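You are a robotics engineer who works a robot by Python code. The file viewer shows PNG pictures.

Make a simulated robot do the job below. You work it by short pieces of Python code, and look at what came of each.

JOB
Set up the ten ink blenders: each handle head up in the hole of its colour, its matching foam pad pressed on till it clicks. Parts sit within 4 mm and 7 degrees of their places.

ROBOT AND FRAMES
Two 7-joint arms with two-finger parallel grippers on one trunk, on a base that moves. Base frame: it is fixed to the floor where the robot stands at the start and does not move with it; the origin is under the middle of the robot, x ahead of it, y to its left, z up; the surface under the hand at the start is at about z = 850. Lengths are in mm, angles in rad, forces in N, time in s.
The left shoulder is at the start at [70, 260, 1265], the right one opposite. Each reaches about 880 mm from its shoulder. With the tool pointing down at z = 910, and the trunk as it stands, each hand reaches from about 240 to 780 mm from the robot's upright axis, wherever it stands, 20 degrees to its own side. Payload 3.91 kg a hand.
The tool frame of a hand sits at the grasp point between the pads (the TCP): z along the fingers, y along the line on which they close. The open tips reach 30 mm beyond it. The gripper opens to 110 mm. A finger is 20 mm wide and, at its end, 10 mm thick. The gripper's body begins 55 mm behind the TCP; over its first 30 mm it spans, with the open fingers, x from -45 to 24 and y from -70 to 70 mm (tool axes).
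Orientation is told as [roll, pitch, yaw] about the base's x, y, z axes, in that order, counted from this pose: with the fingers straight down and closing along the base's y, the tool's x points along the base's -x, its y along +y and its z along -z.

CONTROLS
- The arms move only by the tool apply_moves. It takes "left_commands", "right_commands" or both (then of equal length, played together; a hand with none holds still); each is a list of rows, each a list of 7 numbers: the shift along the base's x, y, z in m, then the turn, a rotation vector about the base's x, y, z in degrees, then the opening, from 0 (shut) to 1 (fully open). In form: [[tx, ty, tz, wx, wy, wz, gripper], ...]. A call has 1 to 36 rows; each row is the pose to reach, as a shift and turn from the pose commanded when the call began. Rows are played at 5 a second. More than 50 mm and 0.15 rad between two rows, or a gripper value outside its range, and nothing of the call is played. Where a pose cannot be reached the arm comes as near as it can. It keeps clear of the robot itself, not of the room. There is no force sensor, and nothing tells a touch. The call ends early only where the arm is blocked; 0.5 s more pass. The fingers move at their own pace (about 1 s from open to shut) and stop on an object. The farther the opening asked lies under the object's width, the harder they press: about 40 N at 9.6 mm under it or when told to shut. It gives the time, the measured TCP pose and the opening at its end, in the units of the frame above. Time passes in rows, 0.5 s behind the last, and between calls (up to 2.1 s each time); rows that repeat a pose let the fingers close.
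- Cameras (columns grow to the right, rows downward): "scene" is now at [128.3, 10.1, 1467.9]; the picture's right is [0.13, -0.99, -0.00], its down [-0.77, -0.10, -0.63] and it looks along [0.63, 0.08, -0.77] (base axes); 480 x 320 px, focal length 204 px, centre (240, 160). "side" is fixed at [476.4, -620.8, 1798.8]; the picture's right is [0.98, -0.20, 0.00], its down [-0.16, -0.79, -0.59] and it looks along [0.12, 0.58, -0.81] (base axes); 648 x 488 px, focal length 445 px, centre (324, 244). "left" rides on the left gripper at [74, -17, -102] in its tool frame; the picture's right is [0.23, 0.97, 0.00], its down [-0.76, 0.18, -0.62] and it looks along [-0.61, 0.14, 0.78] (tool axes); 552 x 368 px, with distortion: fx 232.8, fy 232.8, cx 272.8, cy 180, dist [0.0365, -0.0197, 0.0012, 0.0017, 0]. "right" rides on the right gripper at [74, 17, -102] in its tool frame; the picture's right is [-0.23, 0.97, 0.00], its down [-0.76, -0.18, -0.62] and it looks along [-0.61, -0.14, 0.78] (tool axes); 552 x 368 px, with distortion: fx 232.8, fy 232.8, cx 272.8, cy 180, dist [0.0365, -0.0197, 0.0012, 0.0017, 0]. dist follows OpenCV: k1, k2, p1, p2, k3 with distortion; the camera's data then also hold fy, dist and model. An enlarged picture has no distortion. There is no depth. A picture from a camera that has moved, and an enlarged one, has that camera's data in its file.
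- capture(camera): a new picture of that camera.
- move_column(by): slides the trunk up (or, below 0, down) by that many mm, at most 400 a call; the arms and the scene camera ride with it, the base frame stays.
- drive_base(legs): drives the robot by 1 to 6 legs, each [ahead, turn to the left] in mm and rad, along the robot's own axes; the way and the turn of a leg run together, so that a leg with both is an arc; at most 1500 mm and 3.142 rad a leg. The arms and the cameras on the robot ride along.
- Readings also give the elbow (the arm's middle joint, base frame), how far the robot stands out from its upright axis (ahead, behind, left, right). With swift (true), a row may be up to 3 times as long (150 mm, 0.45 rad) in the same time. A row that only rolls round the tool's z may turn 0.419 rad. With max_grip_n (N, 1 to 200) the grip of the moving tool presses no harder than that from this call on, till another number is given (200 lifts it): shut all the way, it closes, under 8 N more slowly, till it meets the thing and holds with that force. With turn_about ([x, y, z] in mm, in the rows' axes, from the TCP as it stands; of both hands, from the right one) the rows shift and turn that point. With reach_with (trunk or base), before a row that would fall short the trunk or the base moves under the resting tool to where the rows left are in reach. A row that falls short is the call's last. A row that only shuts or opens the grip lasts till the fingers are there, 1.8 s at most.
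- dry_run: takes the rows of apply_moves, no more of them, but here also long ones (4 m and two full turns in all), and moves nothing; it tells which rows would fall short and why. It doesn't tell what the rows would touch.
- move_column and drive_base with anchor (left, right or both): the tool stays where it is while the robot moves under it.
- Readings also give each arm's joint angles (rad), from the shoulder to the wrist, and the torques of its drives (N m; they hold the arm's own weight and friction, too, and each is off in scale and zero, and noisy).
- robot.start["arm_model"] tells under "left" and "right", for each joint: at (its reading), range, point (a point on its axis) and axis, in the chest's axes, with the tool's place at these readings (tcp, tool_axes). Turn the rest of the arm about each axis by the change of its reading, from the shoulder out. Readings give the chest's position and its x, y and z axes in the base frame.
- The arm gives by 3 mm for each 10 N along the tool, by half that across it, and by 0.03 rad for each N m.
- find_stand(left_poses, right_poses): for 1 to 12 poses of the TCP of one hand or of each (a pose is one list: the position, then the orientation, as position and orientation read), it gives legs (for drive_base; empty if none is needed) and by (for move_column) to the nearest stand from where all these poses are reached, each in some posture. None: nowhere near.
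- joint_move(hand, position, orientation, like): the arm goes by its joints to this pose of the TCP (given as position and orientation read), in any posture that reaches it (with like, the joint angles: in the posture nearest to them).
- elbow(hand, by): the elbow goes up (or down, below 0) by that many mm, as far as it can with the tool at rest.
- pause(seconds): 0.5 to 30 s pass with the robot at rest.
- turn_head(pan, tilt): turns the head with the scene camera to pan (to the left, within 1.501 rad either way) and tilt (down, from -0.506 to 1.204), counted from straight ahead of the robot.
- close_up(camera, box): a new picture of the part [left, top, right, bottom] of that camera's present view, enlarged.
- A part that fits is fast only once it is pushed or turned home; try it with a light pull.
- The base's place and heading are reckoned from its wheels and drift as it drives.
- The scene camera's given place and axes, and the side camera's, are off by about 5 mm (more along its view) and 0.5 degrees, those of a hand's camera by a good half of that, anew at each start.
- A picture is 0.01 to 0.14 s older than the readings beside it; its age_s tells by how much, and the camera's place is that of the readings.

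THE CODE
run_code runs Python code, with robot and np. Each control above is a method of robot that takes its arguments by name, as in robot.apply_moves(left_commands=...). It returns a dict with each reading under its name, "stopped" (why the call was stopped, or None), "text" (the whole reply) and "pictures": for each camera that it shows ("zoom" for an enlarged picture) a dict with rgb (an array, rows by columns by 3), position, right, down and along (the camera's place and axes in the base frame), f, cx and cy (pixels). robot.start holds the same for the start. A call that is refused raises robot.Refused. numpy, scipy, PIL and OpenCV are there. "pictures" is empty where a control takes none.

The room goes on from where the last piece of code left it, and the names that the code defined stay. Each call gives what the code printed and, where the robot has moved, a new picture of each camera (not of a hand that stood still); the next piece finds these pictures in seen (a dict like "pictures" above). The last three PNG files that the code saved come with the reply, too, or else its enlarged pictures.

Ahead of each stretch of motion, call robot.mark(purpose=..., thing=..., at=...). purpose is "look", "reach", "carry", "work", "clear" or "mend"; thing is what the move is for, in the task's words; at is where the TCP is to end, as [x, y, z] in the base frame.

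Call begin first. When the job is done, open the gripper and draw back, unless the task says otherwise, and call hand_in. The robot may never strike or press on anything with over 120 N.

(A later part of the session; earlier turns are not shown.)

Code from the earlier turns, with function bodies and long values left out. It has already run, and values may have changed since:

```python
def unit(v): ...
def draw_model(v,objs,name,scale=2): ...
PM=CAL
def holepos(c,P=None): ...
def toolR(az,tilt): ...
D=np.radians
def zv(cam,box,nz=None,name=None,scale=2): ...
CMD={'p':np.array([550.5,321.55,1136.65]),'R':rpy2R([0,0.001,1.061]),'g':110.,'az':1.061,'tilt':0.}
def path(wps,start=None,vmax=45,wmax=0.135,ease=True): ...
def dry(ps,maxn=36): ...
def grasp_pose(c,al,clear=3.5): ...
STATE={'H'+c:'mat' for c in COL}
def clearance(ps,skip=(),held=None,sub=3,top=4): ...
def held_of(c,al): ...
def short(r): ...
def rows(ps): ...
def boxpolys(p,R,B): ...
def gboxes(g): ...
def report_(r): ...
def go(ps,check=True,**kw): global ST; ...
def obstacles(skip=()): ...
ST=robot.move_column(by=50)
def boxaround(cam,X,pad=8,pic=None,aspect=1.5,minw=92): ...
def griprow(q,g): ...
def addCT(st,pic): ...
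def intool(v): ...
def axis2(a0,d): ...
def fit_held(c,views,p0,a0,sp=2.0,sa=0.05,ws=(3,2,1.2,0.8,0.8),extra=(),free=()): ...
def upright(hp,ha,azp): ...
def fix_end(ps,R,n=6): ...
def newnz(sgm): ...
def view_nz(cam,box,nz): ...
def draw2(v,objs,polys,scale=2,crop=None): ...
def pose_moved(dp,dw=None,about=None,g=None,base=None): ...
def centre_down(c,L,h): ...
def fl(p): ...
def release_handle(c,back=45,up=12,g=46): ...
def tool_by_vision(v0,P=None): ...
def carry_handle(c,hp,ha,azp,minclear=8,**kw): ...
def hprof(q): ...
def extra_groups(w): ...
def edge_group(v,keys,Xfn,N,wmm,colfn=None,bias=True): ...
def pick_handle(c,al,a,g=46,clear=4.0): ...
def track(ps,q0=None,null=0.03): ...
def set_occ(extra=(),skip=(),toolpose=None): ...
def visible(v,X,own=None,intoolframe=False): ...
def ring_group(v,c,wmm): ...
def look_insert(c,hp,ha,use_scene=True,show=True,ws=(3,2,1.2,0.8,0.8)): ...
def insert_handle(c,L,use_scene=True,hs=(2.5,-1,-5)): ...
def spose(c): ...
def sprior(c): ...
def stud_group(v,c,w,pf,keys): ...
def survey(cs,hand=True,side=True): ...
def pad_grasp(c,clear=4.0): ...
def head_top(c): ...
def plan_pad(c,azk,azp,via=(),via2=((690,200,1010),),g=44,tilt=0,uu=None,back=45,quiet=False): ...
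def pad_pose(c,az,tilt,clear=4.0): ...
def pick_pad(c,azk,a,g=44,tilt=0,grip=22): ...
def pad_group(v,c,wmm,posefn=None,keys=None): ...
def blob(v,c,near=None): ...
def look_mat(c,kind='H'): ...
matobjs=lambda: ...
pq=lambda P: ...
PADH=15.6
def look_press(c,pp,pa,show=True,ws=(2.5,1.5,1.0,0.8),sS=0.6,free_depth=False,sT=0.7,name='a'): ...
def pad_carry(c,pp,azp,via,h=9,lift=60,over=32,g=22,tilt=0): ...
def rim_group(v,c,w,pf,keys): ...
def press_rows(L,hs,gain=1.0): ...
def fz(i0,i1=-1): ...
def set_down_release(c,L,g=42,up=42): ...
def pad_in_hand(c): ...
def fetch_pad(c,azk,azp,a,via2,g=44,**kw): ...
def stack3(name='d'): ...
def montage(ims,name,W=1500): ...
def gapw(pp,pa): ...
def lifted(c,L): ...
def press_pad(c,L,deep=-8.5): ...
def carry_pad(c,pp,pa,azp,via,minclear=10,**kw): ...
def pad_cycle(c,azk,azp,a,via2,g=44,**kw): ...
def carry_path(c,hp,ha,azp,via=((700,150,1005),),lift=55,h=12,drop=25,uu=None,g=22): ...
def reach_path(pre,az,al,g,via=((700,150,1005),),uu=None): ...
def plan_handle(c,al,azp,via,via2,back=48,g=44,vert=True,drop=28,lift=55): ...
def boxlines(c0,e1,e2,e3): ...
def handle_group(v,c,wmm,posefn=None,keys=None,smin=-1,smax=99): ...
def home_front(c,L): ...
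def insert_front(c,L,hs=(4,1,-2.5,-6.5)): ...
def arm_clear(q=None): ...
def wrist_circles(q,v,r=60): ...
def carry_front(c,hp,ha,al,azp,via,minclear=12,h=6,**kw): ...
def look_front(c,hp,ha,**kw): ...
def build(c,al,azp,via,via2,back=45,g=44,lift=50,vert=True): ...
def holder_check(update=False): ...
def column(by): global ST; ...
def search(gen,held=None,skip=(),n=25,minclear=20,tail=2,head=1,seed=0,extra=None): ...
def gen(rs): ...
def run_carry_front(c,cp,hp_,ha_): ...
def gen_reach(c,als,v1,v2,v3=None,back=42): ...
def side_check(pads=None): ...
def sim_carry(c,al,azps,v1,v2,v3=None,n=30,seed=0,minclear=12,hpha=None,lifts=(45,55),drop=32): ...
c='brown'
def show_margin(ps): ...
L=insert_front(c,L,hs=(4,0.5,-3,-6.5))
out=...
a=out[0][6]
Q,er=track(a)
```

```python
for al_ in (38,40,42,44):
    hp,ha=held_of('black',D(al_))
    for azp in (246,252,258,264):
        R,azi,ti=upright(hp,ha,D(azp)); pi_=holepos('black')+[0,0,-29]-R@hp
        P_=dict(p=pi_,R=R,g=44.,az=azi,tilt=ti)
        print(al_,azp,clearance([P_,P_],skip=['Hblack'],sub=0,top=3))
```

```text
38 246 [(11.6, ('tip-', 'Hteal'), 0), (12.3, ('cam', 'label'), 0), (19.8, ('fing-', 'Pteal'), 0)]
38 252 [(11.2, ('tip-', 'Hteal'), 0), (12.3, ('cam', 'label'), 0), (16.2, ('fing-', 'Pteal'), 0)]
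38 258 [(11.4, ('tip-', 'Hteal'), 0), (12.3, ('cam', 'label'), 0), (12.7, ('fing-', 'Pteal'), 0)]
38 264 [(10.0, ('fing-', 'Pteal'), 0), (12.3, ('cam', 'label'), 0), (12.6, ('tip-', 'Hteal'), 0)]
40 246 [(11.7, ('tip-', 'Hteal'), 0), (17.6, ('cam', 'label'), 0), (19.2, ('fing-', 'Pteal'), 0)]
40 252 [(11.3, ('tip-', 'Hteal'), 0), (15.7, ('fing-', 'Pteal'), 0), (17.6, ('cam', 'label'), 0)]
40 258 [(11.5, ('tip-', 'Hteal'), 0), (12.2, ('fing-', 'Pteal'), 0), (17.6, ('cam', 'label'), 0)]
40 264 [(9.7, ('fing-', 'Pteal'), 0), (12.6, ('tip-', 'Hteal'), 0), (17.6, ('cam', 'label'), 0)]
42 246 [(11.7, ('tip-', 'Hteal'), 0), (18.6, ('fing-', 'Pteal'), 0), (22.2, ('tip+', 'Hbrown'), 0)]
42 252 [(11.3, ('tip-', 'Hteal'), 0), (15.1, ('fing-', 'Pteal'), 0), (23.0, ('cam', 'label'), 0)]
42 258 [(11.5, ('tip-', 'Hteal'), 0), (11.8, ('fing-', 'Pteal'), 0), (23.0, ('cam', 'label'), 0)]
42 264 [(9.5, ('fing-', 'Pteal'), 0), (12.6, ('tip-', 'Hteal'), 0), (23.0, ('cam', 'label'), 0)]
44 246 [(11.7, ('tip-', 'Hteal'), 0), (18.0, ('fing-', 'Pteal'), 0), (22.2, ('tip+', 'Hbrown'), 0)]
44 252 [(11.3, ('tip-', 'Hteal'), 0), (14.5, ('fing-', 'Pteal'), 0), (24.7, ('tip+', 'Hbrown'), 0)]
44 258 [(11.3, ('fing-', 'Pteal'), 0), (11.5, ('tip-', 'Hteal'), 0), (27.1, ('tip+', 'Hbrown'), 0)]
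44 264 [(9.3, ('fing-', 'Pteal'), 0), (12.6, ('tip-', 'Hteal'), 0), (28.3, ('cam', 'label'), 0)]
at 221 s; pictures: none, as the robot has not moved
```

```python
out=search(gen_reach('black',[41,42],((590,640),(270,320),(1005,1030),(.15,.5),(.15,.3)),((690,780),(90,170),(950,985),(.5,.95),(.45,.7))),n=60,minclear=20,seed=2)
a=out[0][6]; show_margin(a); Q,er=track(a); print(min(arm_clear(q)[0][0][1] for q in Q)); print(clearance(a,top=4))
```

```text
60 of 60 pass
(np.False_, np.float64(-0.01), 14, np.float64(0.24), (24.6, ('tip-', 'Pteal'), 0)) [[594.4, 277.54, 1006.12, 0.37, 0.22], [711.92, 132.11, 964.86, 0.8, 0.68], [41.0, 0.0, 0.0, 0.0, 0.0]]
(np.False_, np.float64(-0.01), 14, np.float64(0.24), (22.7, ('tip-', 'Pteal'), 0)) [[599.01, 285.02, 1006.41, 0.41, 0.2], [749.03, 107.38, 950.76, 0.65, 0.64], [42.0, 0.0, 0.0, 0.0, 0.0]]
(np.False_, np.float64(-0.01), 14, np.float64(0.25), (27.9, ('tip+', 'Pteal'), 0)) [[599.63, 297.43, 1012.23, 0.19, 0.15], [771.62, 143.67, 957.18, 0.62, 0.57], [42.0, 0.0, 0.0, 0.0, 0.0]]
[527. 328. 995.] 72 -44 [ 0.96  1.04 -1.33  2.31 -0.84 -0.99  2.1 ] 4 0.21
[ 555.  309. 1002.] 76 -38 [ 1.04  1.13 -1.33  2.27 -0.94 -0.75  2.1 ] 4 0.24
[ 581.  289. 1006.] 80 -31 [ 1.11  1.19 -1.32  2.21 -1.03 -0.54  2.04] 4 0.3
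[ 605.  267. 1006.] 83 -24 [ 1.16  1.22 -1.33  2.14 -1.13 -0.38  1.96] 5 0.34
[ 626.  243. 1001.] 86 -17 [ 1.21  1.23 -1.35  2.06 -1.23 -0.26  1.88] 5 0.23
[644. 218. 994.] 89 -10 [ 1.24  1.22 -1.38  1.98 -1.33 -0.19  1.79] 5 0.13
[663. 192. 985.] 92 -3 [ 1.28  1.21 -1.44  1.9  -1.42 -0.15  1.7 ] 5 0.04
[683. 165. 975.] 94 5 [ 1.39  1.19 -1.62  1.81 -1.45 -0.11  1.61] 5 0.01
[708. 137. 966.] 96 12 [ 1.52  1.16 -1.86  1.71 -1.45 -0.08  1.51] 5 0.01
[738. 108. 958.] 98 19 [ 1.59  1.12 -2.03  1.57 -1.45 -0.06  1.39] 5 0.01
[772.  80. 951.] 100 26 [ 1.59  1.07 -2.14  1.42 -1.46 -0.05  1.25] 5 0.01
[807.  53. 944.] 101 32 [ 1.55  1.01 -2.22  1.23 -1.45 -0.05  1.11] 5 0.02
[843.  28. 937.] 103 38 [ 1.49  0.94 -2.29  1.01 -1.42 -0.02  0.96] 5 0.05
[861.  15. 934.] 103 41 [ 1.44  0.9  -2.33  0.87 -1.4   0.01  0.88] 5 0.07
52
[(17.1, ('tip-', 'Pteal'), 1), (19.1, ('tip-', 'Hblack'), 13), (20.6, ('tip+', 'Hblack'), 13), (28.9, ('tip+', 'Pteal'), 3)]
at 221 s; pictures: scene, side
```

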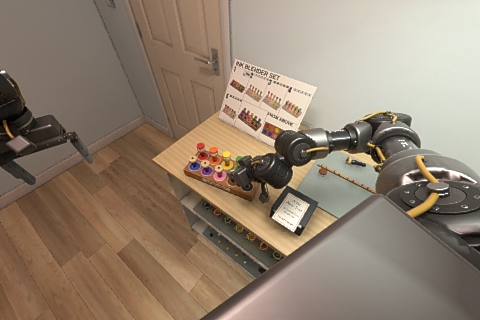

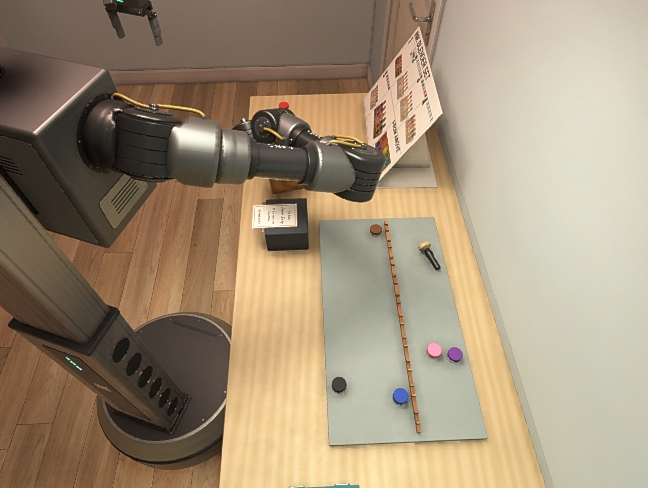

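```python
out=search(gen_reach('black',[41],((590,640),(285,320),(1018,1035),(.1,.4),(.1,.22)),((730,800),(110,180),(965,990),(.3,.8),(.35,.55))),n=60,minclear=28,seed=3)
a=out[0][6]; show_margin(a); Q,er=track(a); print(min(arm_clear(q)[0][0][1] for q in Q)); print(clearance(a,top=4))
```

```text
42 of 60 pass
(np.False_, np.float64(-0.01), 14, np.float64(0.26), (32.7, ('tip-', 'Hblack'), 9)) [[608.47, 303.38, 1020.76, 0.13, 0.19], [734.22, 152.09, 967.84, 0.63, 0.5], [41.0, 0.0, 0.0, 0.0, 0.0]]
(np.False_, np.float64(-0.01), 15, np.float64(0.22), (32.9, ('tip-', 'Hblack'), 10)) [[639.43, 293.28, 1022.52, 0.16, 0.17], [763.96, 167.44, 970.24, 0.74, 0.44], [41.0, 0.0, 0.0, 0.0, 0.0]]
(np.False_, np.float64(-0.01), 15, np.float64(0.22), (34.8, ('tip-', 'Hblack'), 10)) [[638.72, 316.28, 1021.72, 0.15, 0.16], [770.19, 134.27, 979.79, 0.64, 0.51], [41.0, 0.0, 0.0, 0.0, 0.0]]
[ 533.  332. 1000.] 70 -44 [ 1.    1.03 -1.35  2.3  -0.91 -0.99  2.2 ] 4 0.22
[ 573.  320. 1015.] 72 -37 [ 1.12  1.1  -1.34  2.23 -1.04 -0.73  2.22] 4 0.28
[ 612.  301. 1021.] 74 -30 [ 1.19  1.17 -1.33  2.13 -1.11 -0.5   2.13] 5 0.35
[ 645.  273. 1014.] 78 -23 [ 1.21  1.22 -1.33  2.03 -1.15 -0.33  1.97] 5 0.31
[ 672.  239. 1001.] 82 -18 [ 1.21  1.27 -1.36  1.93 -1.18 -0.22  1.8 ] 5 0.28
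[696. 205. 987.] 85 -13 [ 1.21  1.3  -1.39  1.84 -1.22 -0.15  1.64] 5 0.25
[720. 170. 974.] 89 -7 [ 1.22  1.31 -1.43  1.74 -1.28 -0.11  1.48] 5 0.19
[746. 139. 964.] 92 0 [ 1.25  1.28 -1.47  1.6  -1.37 -0.1   1.33] 5 0.1
[770. 111. 956.] 95 8 [ 1.28  1.24 -1.53  1.46 -1.45 -0.11  1.2 ] 5 0.02
[793.  86. 950.] 97 15 [ 1.39  1.19 -1.74  1.34 -1.46 -0.11  1.1 ] 5 0.01
[815.  63. 944.] 99 22 [ 1.45  1.13 -1.91  1.21 -1.46 -0.1   1.01] 5 0.01
[834.  42. 939.] 101 30 [ 1.45  1.05 -2.03  1.07 -1.46 -0.1   0.94] 5 0.01
[853.  24. 935.] 103 37 [ 1.41  0.97 -2.12  0.92 -1.46 -0.1   0.86] 5 0.01
[861.  15. 934.] 103 41 [ 1.39  0.92 -2.16  0.83 -1.46 -0.1   0.83] 5 0.01
51
[(19.6, ('tip-', 'Hblack'), 13), (20.6, ('tip+', 'Hblack'), 13), (22.8, ('tip-', 'Pteal'), 1), (30.1, ('tip+', 'Hbrown'), 0)]
at 221 s; pictures: scene, side
```

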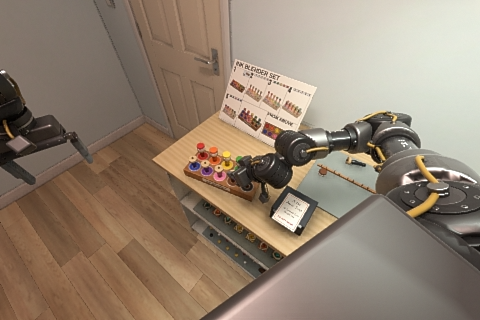

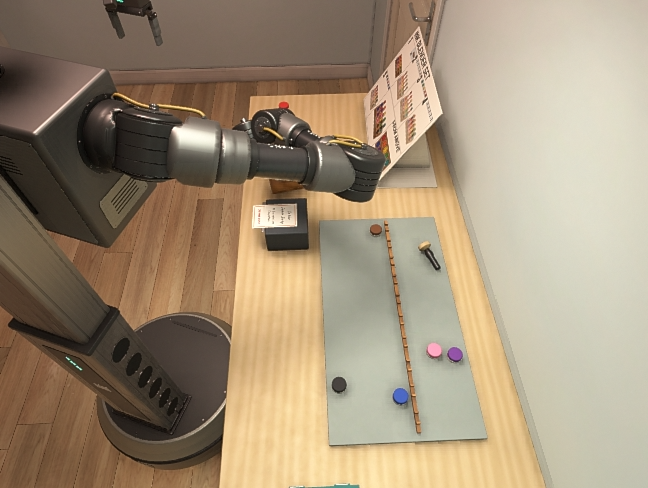

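```python
c='black'; al=D(41); a=out[2][6]; print(clearance(a,top=4))
pg,az,zc=grasp_pose(c,al,4); b=path([(pg,az,al,44,18)],a[-1]); hp0,ha0=held_of(c,al)
keep=dict(CMD); CMD.update(b[-1])
cp=carry_path(c,hp0,ha0,D(249),((750,140,985,.35,.45),(600,280,1060,.85,.85)),h=6,drop=32,lift=42); CMD.update(keep)
d=[dict(cp[-1],p=cp[-1]['p']-[0,0,35])]
full=a+b[-1:]+cp+d; print(len(a),len(cp),len(full)); print(short(dry(full)))
print(clearance(cp[1:-2],skip=['Hblack'],held=(hp0,ha0,hprof(PM['HQ'])),sub=0,top=4))
Q,er=track(full); print(er.max(), [arm_clear(q)[0] for q in Q[[len(a)-1,len(a),len(a)+2,-1]]])
```

```text
[(20.6, ('tip+', 'Hblack'), 14), (20.6, ('tip-', 'Hblack'), 14), (21.7, ('tip-', 'Pteal'), 1), (29.3, ('tip+', 'Hbrown'), 0)]
15 16 33
OK every row is in reach
[(14.6, ('held', 'Pteal'), 10), (32.3, ('held', 'Pbrown'), 3), (34.4, ('held', 'rail'), 2), (35.0, ('held', 'Hbrown'), 11)]
3.4870668751707676e-09 [[('board', 51), ('wall', 138), ('printer', 233), ('row', 251)], [('board', 37), ('wall', 138), ('printer', 213), ('row', 227)], [('board', 62), ('wall', 143), ('printer', 241), ('row', 256)], [('board', 300), ('wall', 273), ('printer', 102), ('row', 152)]]
at 221 s; pictures: scene, side
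```

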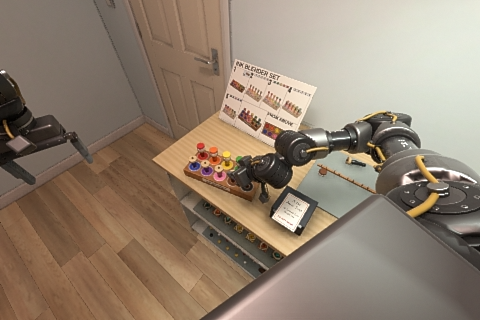

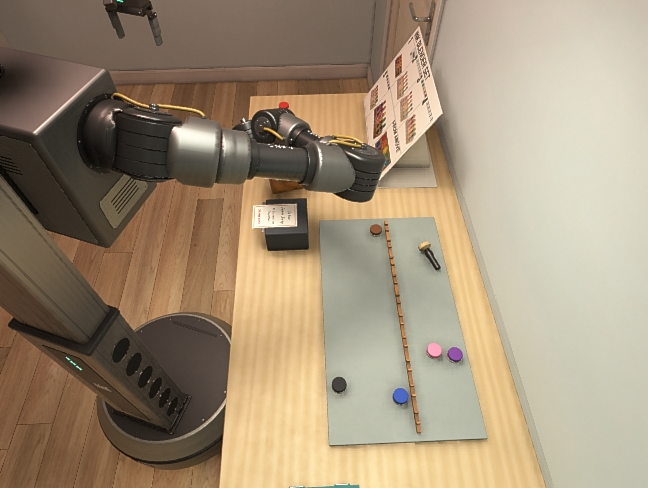

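```python
O=obstacles(); print(O['board'].min(0),O['board'].max(0)); print(arm_clear(Q[len(a)]))
robot.mark(purpose='reach',thing='black handle',at=fl(pg)); go(a)
v,e=look_mat('black'); print(arm_clear())
zv('side',[300,60,520,280],name='a')
```

```text
[790.98 217.88 852.  ] [1018.121  666.797 1114.   ]
([('board', 37), ('wall', 138), ('printer', 213), ('row', 227)], array([ 823.,  186., 1095.]), array([ 833.,  137., 1036.]))
t 224.8 stopped None | p [861.6  15.4 934.6] err [ 0.5 -0.   0.4] [ 1.  3. -1.] grip 44.3 | q [ 1.39  0.93 -2.13  0.83 -1.48 -0.11  0.81] elbow [ 674.   48. 1258.] chest 1319.6
look black edges 181 median 0.1 tool by vision - cmd [0.31 2.25 0.88] nz [ 0.7  1.8  0.3 -1.7  0.7  0.3]
([('board', 49), ('wall', 136), ('printer', 235), ('row', 252)], array([ 831.,  183., 1141.]), array([ 835.,  137., 1079.]))
at 225 s; pictures: scene, right, side, a.png
```

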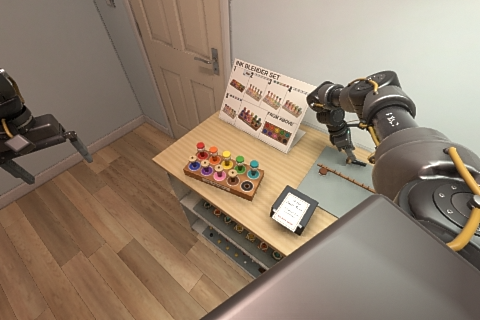

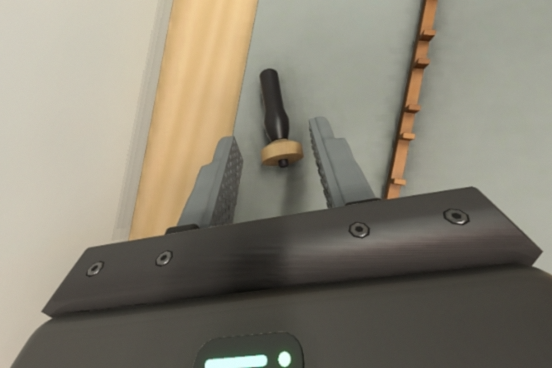

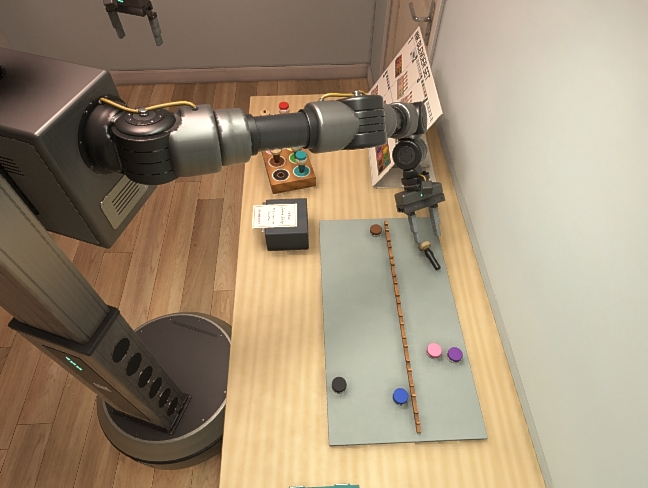

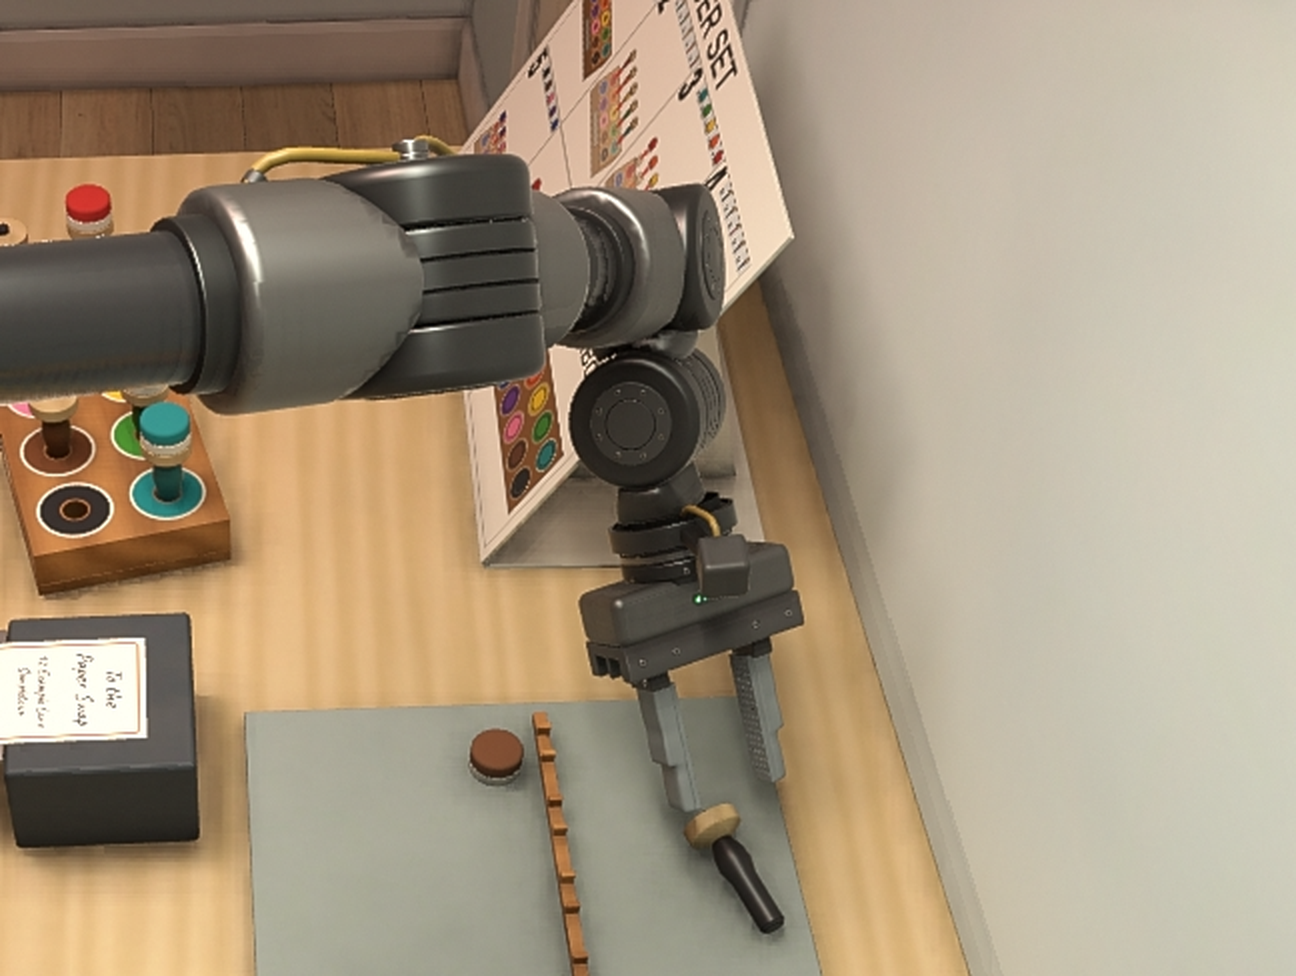

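```python
g=44
b=path([(pg-0.5*e,az,al,g,18)]); go(b+[b[-1]]+griprow(b[-1],22))
assert 29<ST['right_grip_width']<33
STATE['H'+c]='held'; hp0,ha0=held_of(c,al); vt=intool(zv('right',[170,0,420,200]))
hp,ha,sd,q=fit_held(c,[vt],hp0,ha0); print('held',hp.round(2),ha,'plan',hp0.round(1),ha0,q,'head',(hp+70.7*ha).round(1)); print(arm_clear())
draw_model(vt,[(hp,ha,hprof(PM['HQ']))],'b')
hpl,hal=held_of(c,al)
ha_=unit([0.6*hal[0]+0.4*ha[0],ha[1],0.6*hal[2]+0.4*ha[2]]); hp_=hp+70.7*ha-70.7*ha_
outc=sim_carry(c,al,(246,252),((720,790),(110,170),(970,1000),(.2,.5),(.35,.6)),((570,620),(250,300),(1045,1070),(.8,.95),(.78,.92)),n=40,hpha=(hp_,ha_),minclear=15,lifts=(38,48))
```

```text
t 226.7 stopped None | p [861.4  14.7 889.3] err [ 0.5  0.4 -2.5] [-3.  2.  2.] grip 30.7 | q [ 1.25  0.85 -2.13  0.67 -1.38 -0.05  0.77] elbow [ 664.   71. 1220.] chest 1319.6
held [48.81  0.78 75.66] [-0.661 -0.012 -0.751] plan [47.1 -0.  74.9] [-0.667 -0.    -0.745] (182, 0.104) head [ 2.1 -0.1 22.6]
([('board', 36), ('wall', 137), ('printer', 214), ('row', 229)], array([ 826.,  185., 1095.]), array([ 834.,  137., 1034.]))
21 of 40 pass
(np.False_, np.float64(-0.03), 17, np.float64(0.37), (19.3, ('held', 'rail'), 3)) [[787.62, 143.73, 977.77, 0.27, 0.57], [581.29, 256.23, 1052.21, 0.89, 0.86], [248.07, 42.3, 0.0, 0.0, 0.0]]
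(np.False_, np.float64(-0.02), 16, np.float64(0.39), (18.4, ('held', 'rail'), 2)) [[765.06, 153.55, 972.48, 0.31, 0.48], [591.34, 252.03, 1049.85, 0.94, 0.8], [247.39, 45.49, 0.0, 0.0, 0.0]]
(np.False_, np.float64(-0.01), 16, np.float64(0.3), (25.1, ('held', 'Pteal'), 9)) [[771.08, 120.54, 995.9, 0.36, 0.42], [591.13, 251.42, 1048.11, 0.9, 0.87], [251.14, 38.34, 0.0, 0.0, 0.0]]
at 227 s; pictures: scene, right, side, b.png
```

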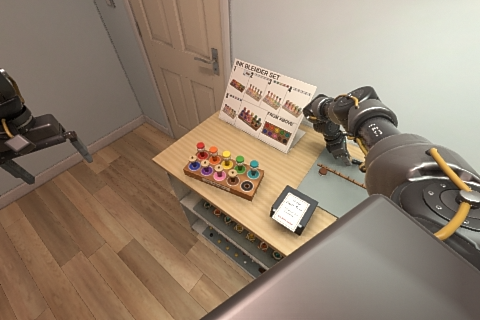

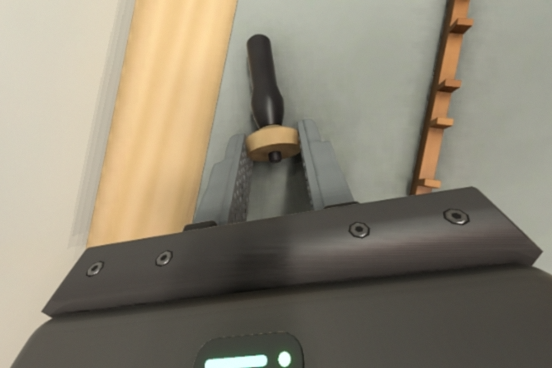

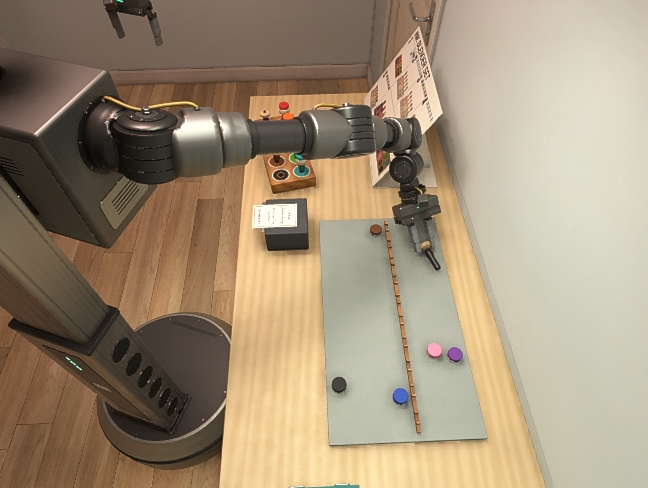

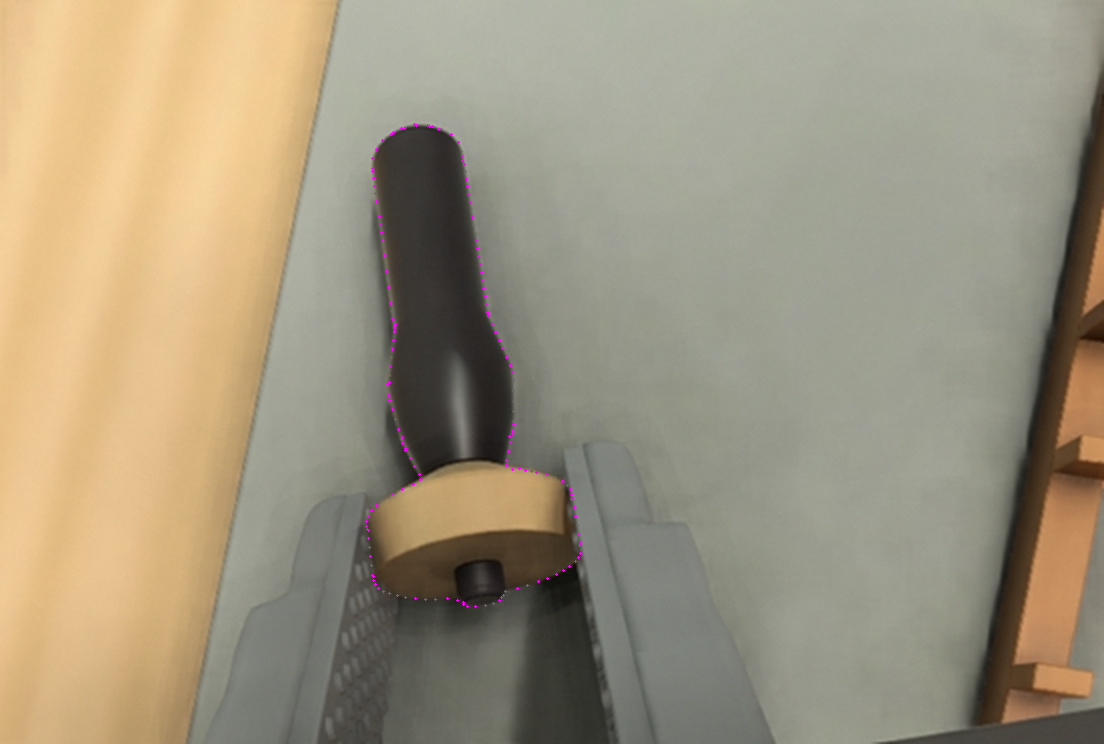

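```python
held=(hp_,ha_,hprof(PM['HQ']))
def best_of(outc,held,skip,n=10):
    res=[]
    for o in outc[:n]:
        ps=o[6]; keep=dict(CMD); CMD.update(ps[1])
        try: cl=clearance(ps[2:-2],skip=skip,held=held,top=2)
        finally: CMD.update(keep)
        res.append((cl[0][0],o)); print(o[1],o[2],o[3],cl)
    res.sort(key=lambda x:-x[0]); return res[0]
cl,o=best_of(outc,held,['Hblack']); cp=o[6]; print(np.round(o[5],2).tolist()); show_margin(cp)
Q,er=track(cp); print([arm_clear(q)[0][0][1] for q in Q[:6]])
print(clearance([cp[-3],cp[-2],cp[-1],dict(cp[-1],p=cp[-1]['p']-[0,0,35])],skip=['Hblack'],sub=0,top=4))
```

```text
-0.03 17 0.37 [(17.8, ('held', 'rail'), 5), (28.2, ('held', 'Pteal'), 12)]
-0.02 16 0.39 [(18.4, ('held', 'rail'), 3), (20.0, ('held', 'Pbrown'), 4)]
-0.01 16 0.3 [(24.9, ('held', 'Pteal'), 11), (35.7, ('held', 'Hteal'), 11)]
-0.01 16 0.3 [(24.4, ('held', 'Pteal'), 10), (35.1, ('held', 'Hbrown'), 11)]
-0.01 16 0.3 [(13.1, ('held', 'Pteal'), 10), (34.6, ('held', 'Hbrown'), 11)]
-0.01 16 0.31 [(29.6, ('held', 'rail'), 2), (29.9, ('held', 'Pbrown'), 3)]
-0.01 16 0.32 [(16.0, ('held', 'Pteal'), 10), (18.6, ('held', 'Pbrown'), 4)]
-0.01 16 0.33 [(27.3, ('held', 'Pteal'), 11), (36.0, ('held', 'Hteal'), 11)]
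-0.01 17 0.31 [(16.3, ('held', 'Pteal'), 11), (32.0, ('held', 'rail'), 4)]
-0.01 17 0.32 [(19.6, ('held', 'Pteal'), 11), (34.9, ('held', 'Hbrown'), 12)]
[[749.81, 133.81, 976.07, 0.48, 0.37], [570.24, 266.15, 1069.77, 0.84, 0.9], [250.49, 38.87, 0.0, 0.0, 0.0]]
[861.  14. 913.] 103 41 [ 1.32  0.9  -2.13  0.78 -1.43 -0.1   0.81] 5 0.03
[850.  27. 947.] 101 38 [ 1.5   0.95 -2.25  0.97 -1.45 -0.03  0.92] 5 0.01
[827.  53. 956.] 98 31 [ 1.57  0.99 -2.23  1.1  -1.46  0.02  1.05] 5 0.01
[804.  78. 961.] 94 25 [ 1.62  1.04 -2.17  1.24 -1.45  0.04  1.18] 5 0.02
[780. 104. 966.] 91 18 [ 1.65  1.09 -2.12  1.37 -1.42  0.05  1.32] 5 0.05
[755. 129. 974.] 88 12 [ 1.67  1.15 -2.06  1.52 -1.37  0.04  1.46] 5 0.09
[728. 152. 987.] 86 5 [ 1.7   1.2  -2.01  1.68 -1.33  0.01  1.61] 5 0.14
[ 700.  174. 1005.] 84 -3 [ 1.73  1.25 -1.97  1.84 -1.28 -0.03  1.75] 5 0.19
[ 671.  195. 1025.] 82 -10 [ 1.75  1.29 -1.92  2.   -1.22 -0.09  1.89] 5 0.24
[ 642.  216. 1044.] 80 -17 [ 1.76  1.31 -1.89  2.14 -1.17 -0.17  2.02] 5 0.3
[ 611.  237. 1060.] 79 -24 [ 1.76  1.3  -1.86  2.28 -1.11 -0.29  2.17] 4 0.24
[ 579.  259. 1069.] 76 -31 [ 1.73  1.25 -1.86  2.39 -1.06 -0.46  2.33] 4 0.12
[ 549.  283. 1056.] 73 -37 [ 1.65  1.13 -1.89  2.45 -1.01 -0.72  2.48] 4 0.06
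[ 527.  299. 1024.] 71 -41 [ 1.51  1.03 -1.91  2.43 -0.91 -0.97  2.5 ] 4 0.08
[526. 300. 997.] 70 -42 [ 1.37  1.05 -1.87  2.38 -0.74 -1.01  2.3 ] 4 0.13
[526. 300. 985.] 70 -42 [ 1.3   1.06 -1.84  2.35 -0.66 -1.03  2.19] 4 0.16
[44, 61, 71, 86, 105, 128]
[(21.0, ('tip-', 'Hteal'), 2), (22.2, ('cam', 'label'), 2), (22.7, ('tip+', 'Hbrown'), 2), (22.8, ('fing-', 'Pteal'), 2)]
at 227 s; pictures: none, as the robot has not moved
```

```python
L=run_carry_front(c,cp,hp_,ha_)
```

```text
t 230.5 stopped None | p [526.8 301.2 984.8] err [ 0.9  0.9 -0.3] [-2.  1.  2.] grip 30.7 | q [ 1.31  1.06 -1.84  2.36 -0.68 -1.02  2.22] elbow [ 682.    3. 1254.] chest 1316.3
arm now [('board', 301), ('wall', 267), ('printer', 139), ('row', 176)] when home [('board', 298), ('wall', 271), ('printer', 103), ('row', 151)]
tip-hole [-0.    0.33  6.11] lean deg [-0.16  0.08] | in hand [49.03  0.64 75.42] [-0.664 -0.009 -0.747] sd [0.28 0.14 0.39] | tool-cmd [-0.12  0.38  0.08] nz [-0.1 -1.3  0.3 -0.4  1.4  0.8] [0.14 0.18 0.08] [(28, 0.05), (59, 0.04), (17, 0.04), (43, 0.02), (62, 0.05), (35, 0.04), (59, 0.02), (33, 0.02), (36, 0.12), (63, 0.08), (139, 0.09)]
at 231 s; pictures: scene, right, side, a.png
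```

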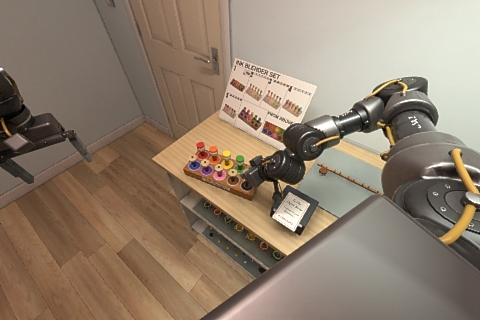

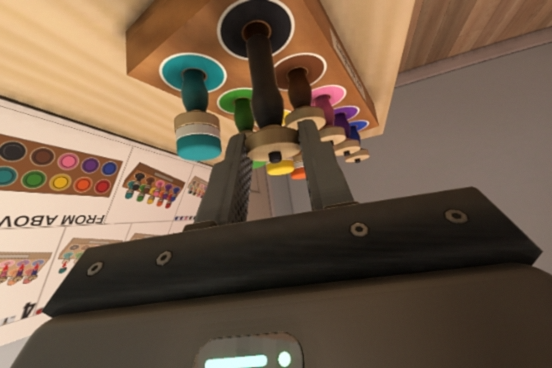

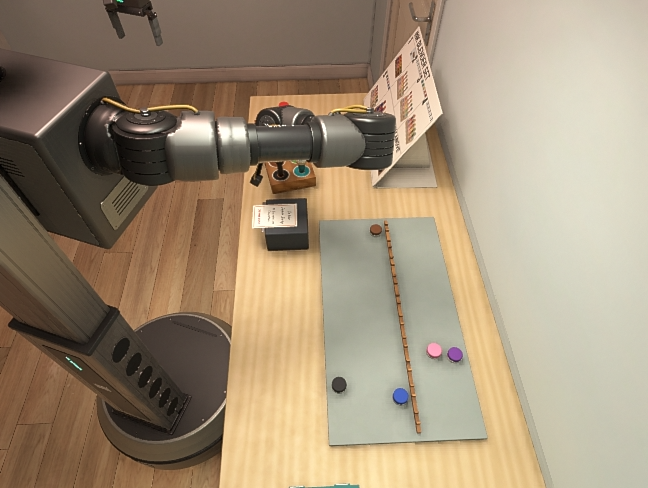

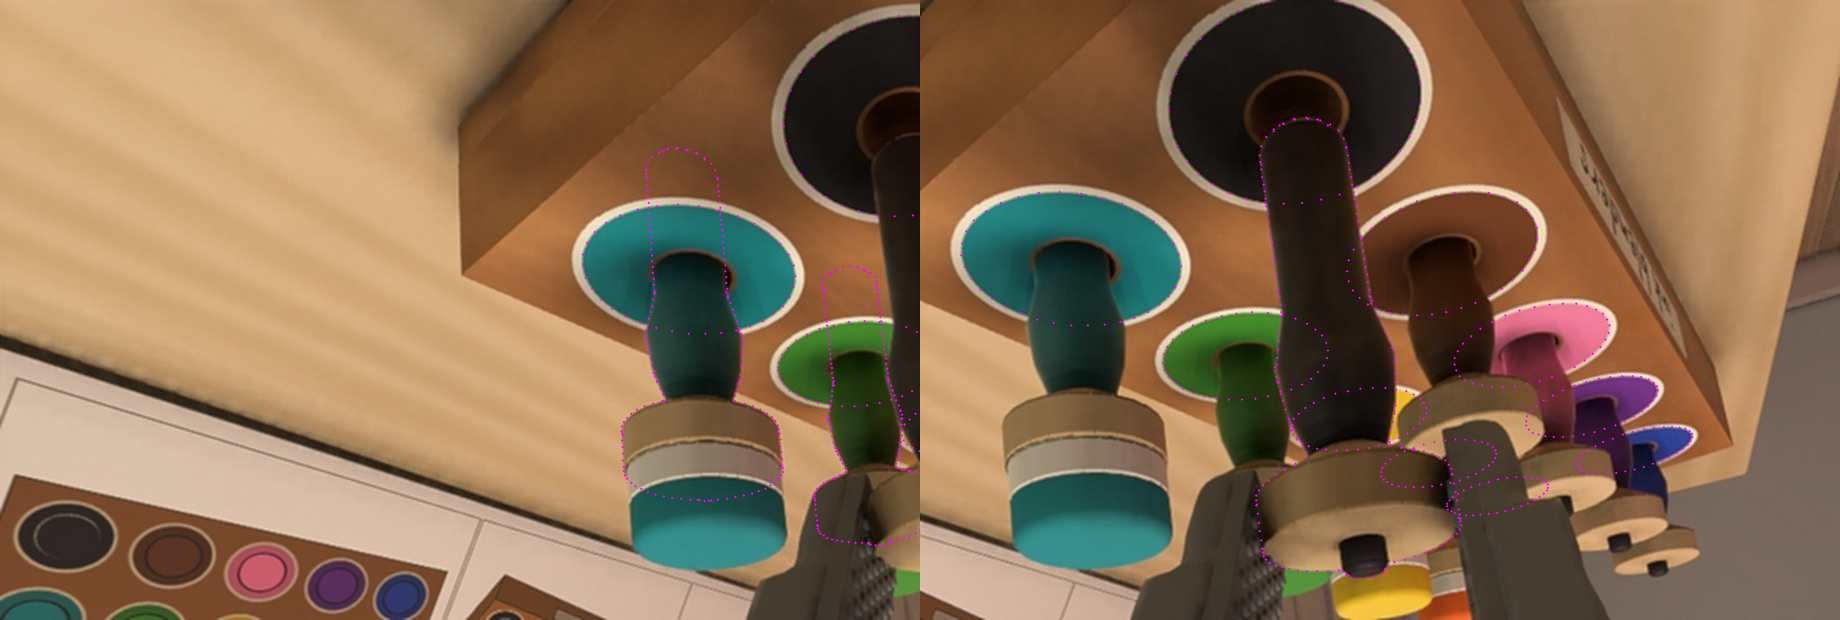

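```python
L=insert_front(c,L,hs=(3.5,0.5,-3,-6.5))
```

```text
t 231.8 stopped None | p [527.  300.4 972.7] err [0.6 0.  0.2] [-3. -1.  3.] grip 30.7 | q [ 1.24  1.08 -1.82  2.33 -0.58 -1.02  2.1 ] elbow [ 678.   -5. 1243.] chest 1316.5
tip-hole [ 1.04  0.14 -5.95] lean deg [-0.26  0.01] | in hand [48.9   0.48 75.47] [-0.662 -0.007 -0.749] sd [0.28 0.15 0.34] | tool-cmd [0.44 0.16 0.6 ] nz [ 0.5 -0.3  0.6 -0.9  0.1  0.2] [0.14 0.17 0.08] [(14, 0.04), (59, 0.04), (11, 0.02), (43, 0.02), (62, 0.04), (33, 0.06), (59, 0.03), (32, 0.02), (15, 0.15), (61, 0.09), (134, 0.14)]
[(20.8, ('tip-', 'Hteal'), 3), (21.1, ('cam', 'label'), 3)]
t 233.0 stopped None | p [526.1 299.  950.8] err [-0.2 -1.5  2.1] [ 5. -7. -1.] grip 30.7 | q [ 1.11  1.09 -1.79  2.28 -0.35 -1.03  1.87] elbow [ 674.  -22. 1221.] chest 1316.8
force 4.8
tip-hole [  0.97   0.74 -28.26] lean deg [-0.19 -0.41] | in hand [48.97  0.43 75.49] [-0.662 -0.006 -0.749] sd [0.26 0.21 0.34] | tool-cmd [ 0.53 -0.04  2.08] nz [ 0.3 -0.   0.1  1.4  0.2  1.4] [0.14 0.17 0.09] [(25, 0.04), (29, 0.04), (60, 0.04), (27, 0.06), (61, 0.03), (29, 0.03), (51, 0.1), (104, 0.11)]
at 233 s; pictures: scene, right, side, a.png
```

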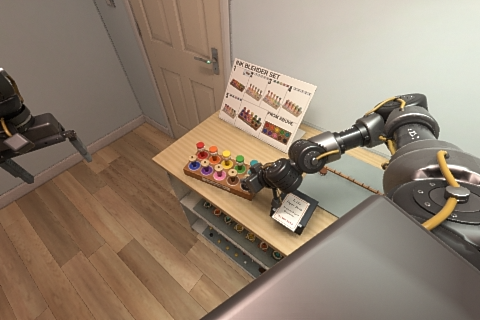

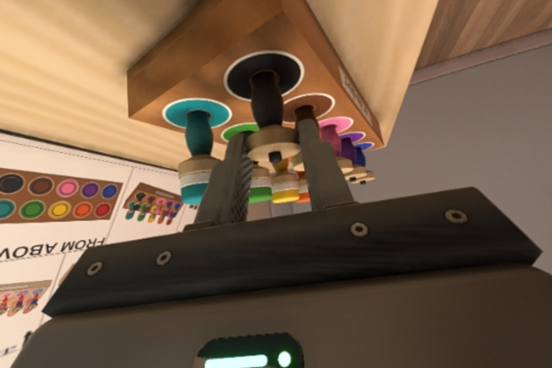

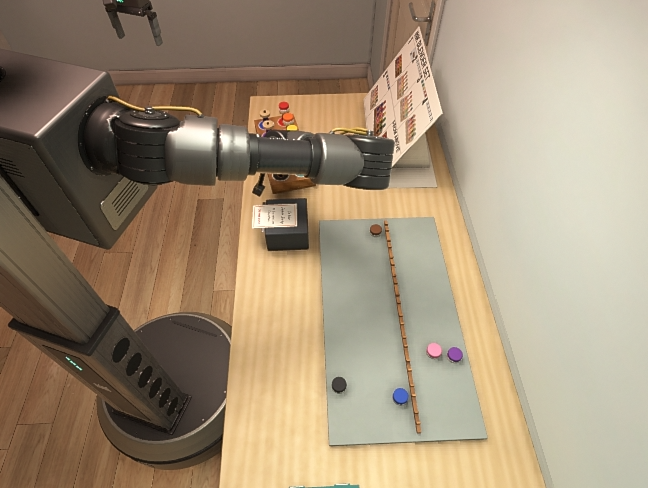

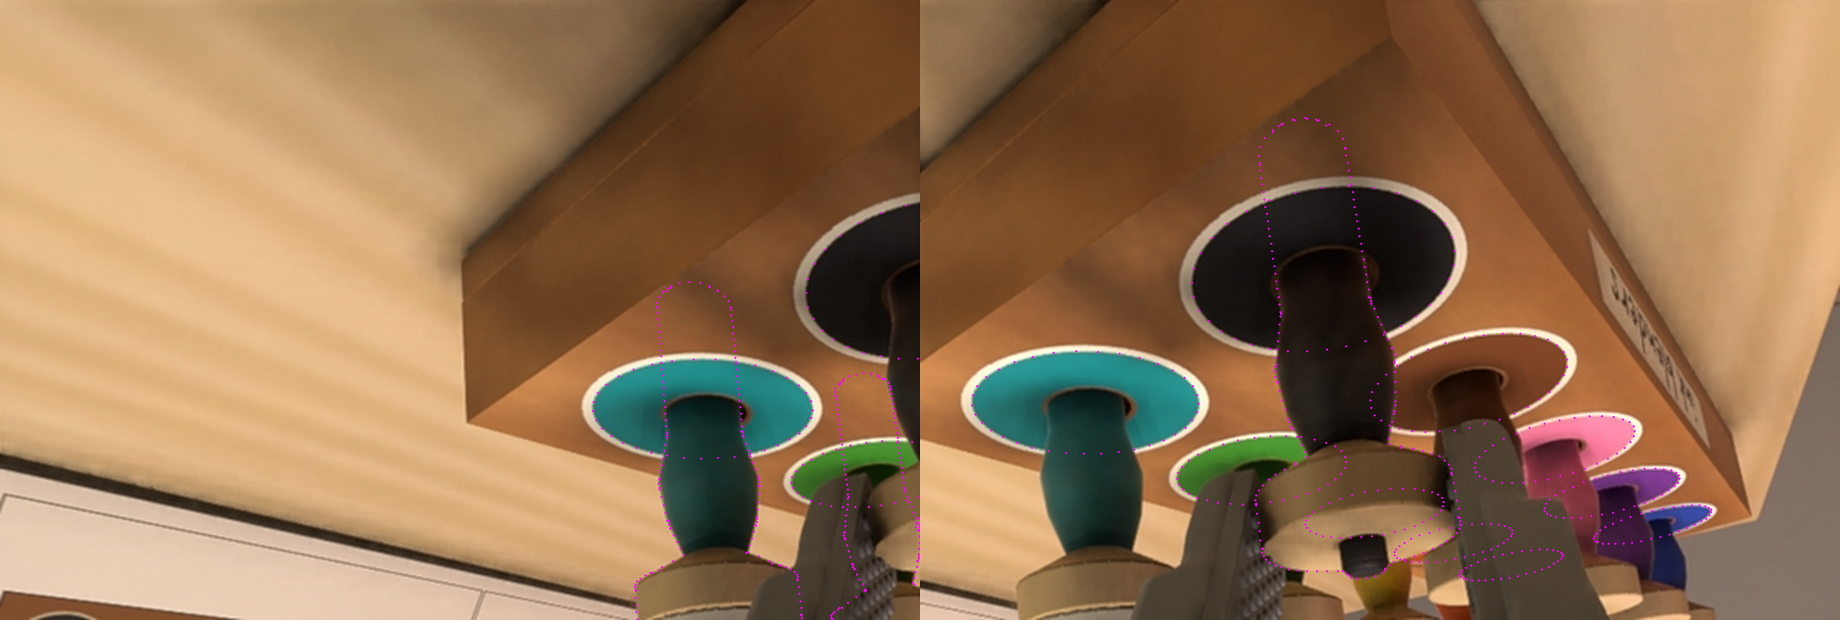

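```python
q=dict(CMD); ps=griprow(q,43)+path([(q['p']-26*q['R'][:,2]+[0,0,28],q['az'],q['tilt'],43,25)],start=dict(q,g=43))
cl=clearance(ps,skip=['Hblack'],top=3); print(cl); assert cl[0][0]>9
release_handle('black',back=26,up=28,g=43)
```

```text
[(11.0, ('tip-', 'Hteal'), 0), (13.2, ('tip-', 'Pteal'), 1), (15.1, ('fing-', 'Pteal'), 0)]
release [(15.6, ('tip-', 'Hblack'), 0), (15.7, ('tip+', 'Hblack'), 0)]
t 234.6 stopped None | p [520.2 283.6 996.2] err [-0.3 -0.7  0.1] [-0. -2. -1.] grip 42.8 | q [ 1.32  1.09 -1.83  2.42 -0.73 -1.03  2.26] elbow [ 683.   -9. 1260.] chest 1317.8
at 235 s; pictures: scene, right, side
```

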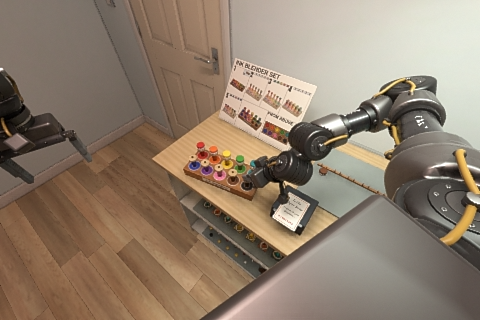

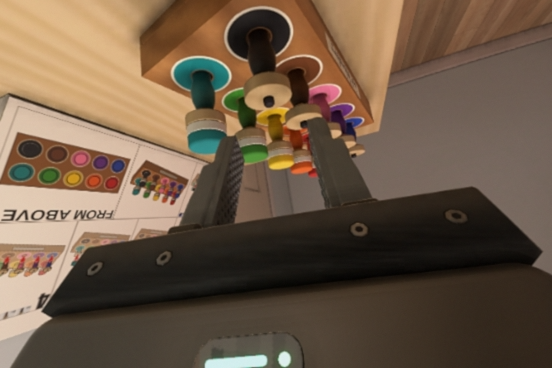

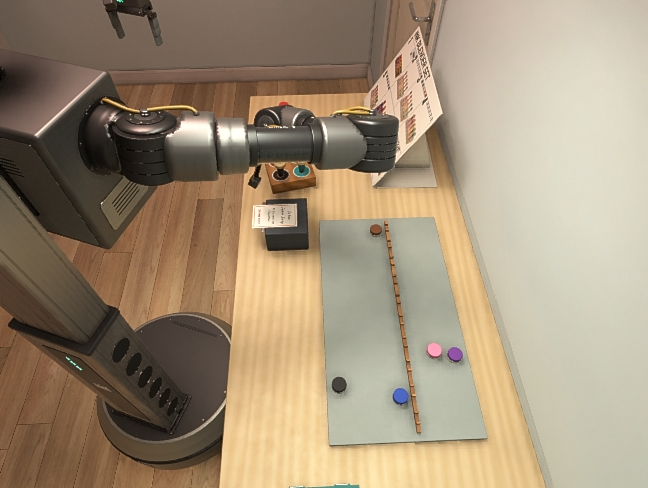

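```python
FR=['blue','purple','pink','brown','black']
for k in FR:
    if 'S'+k not in PM: spose(k)
vs,B0=survey(FR,hand=False); PM['B'][:]=B0
print({k:PM['S'+k].round(3) for k in FR})
for c in FR:
    for azp in (150,165,180,195,205,220,235):
        R=toolR(D(azp),0); pe=head_top(c)+[0,0,PADH]-R@np.array([0,0,21.5]); P_=dict(p=pe,R=R,g=42.,az=D(azp),tilt=0)
        print(c,azp,clearance([P_,P_],skip=['P'+c,'H'+c],sub=0,top=2)) if c=='pink' else None
```

```text
holder moved [-0.016  0.062  0.001  0.   ] [0.115 0.114 0.05  0.001] [0. 0. 0. 0. 0. 0.] [-0.  -0.  -0.1  0.3 -0.1 -0.3]
blue depth -27.43 lean [-0.2  0.1] head top off [-0.19  0.09 48.36]
purple depth -27.82 lean [-0.6  0.5] head top off [-0.6   0.47 47.98]
pink depth -27.73 lean [ 0.4 -0.2] head top off [ 0.37 -0.27 48.07]
brown depth -27.31 lean [0.1 0.3] head top off [ 0.18  0.17 48.49]
black depth -28.27 lean [0.7 0.7] head top off [ 0.77  0.67 47.52]
{'blue': array([ -0.025,  -0.035, -27.435,  -0.003,   0.003]), 'purple': array([ -0.098,   0.091, -27.818,  -0.011,   0.008]), 'pink': array([  0.062,  -0.06 , -27.732,   0.006,  -0.004]), 'brown': array([  0.088,  -0.07 , -27.311,   0.002,   0.005]), 'black': array([  0.187,   0.085, -28.272,   0.012,   0.012])}
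pink 150 [(13.9, ('tip+', 'Hbrown'), 0), (14.5, ('tip-', 'Hpurple'), 0)]
pink 165 [(11.5, ('tip+', 'Hbrown'), 0), (12.1, ('tip-', 'Hpurple'), 0)]
pink 180 [(12.5, ('tip+', 'Hbrown'), 0), (12.9, ('tip-', 'Hpurple'), 0)]
pink 195 [(11.8, ('tip+', 'Hbrown'), 0), (12.3, ('tip-', 'Hpurple'), 0)]
pink 205 [(11.5, ('tip+', 'Hbrown'), 0), (11.9, ('tip-', 'Hpurple'), 0)]
pink 220 [(14.2, ('tip+', 'Hbrown'), 0), (14.5, ('tip-', 'Hpurple'), 0)]
pink 235 [(17.6, ('tip+', 'Pyellow'), 0), (20.5, ('tip-', 'Hpurple'), 0)]
at 235 s; pictures: a.png
```

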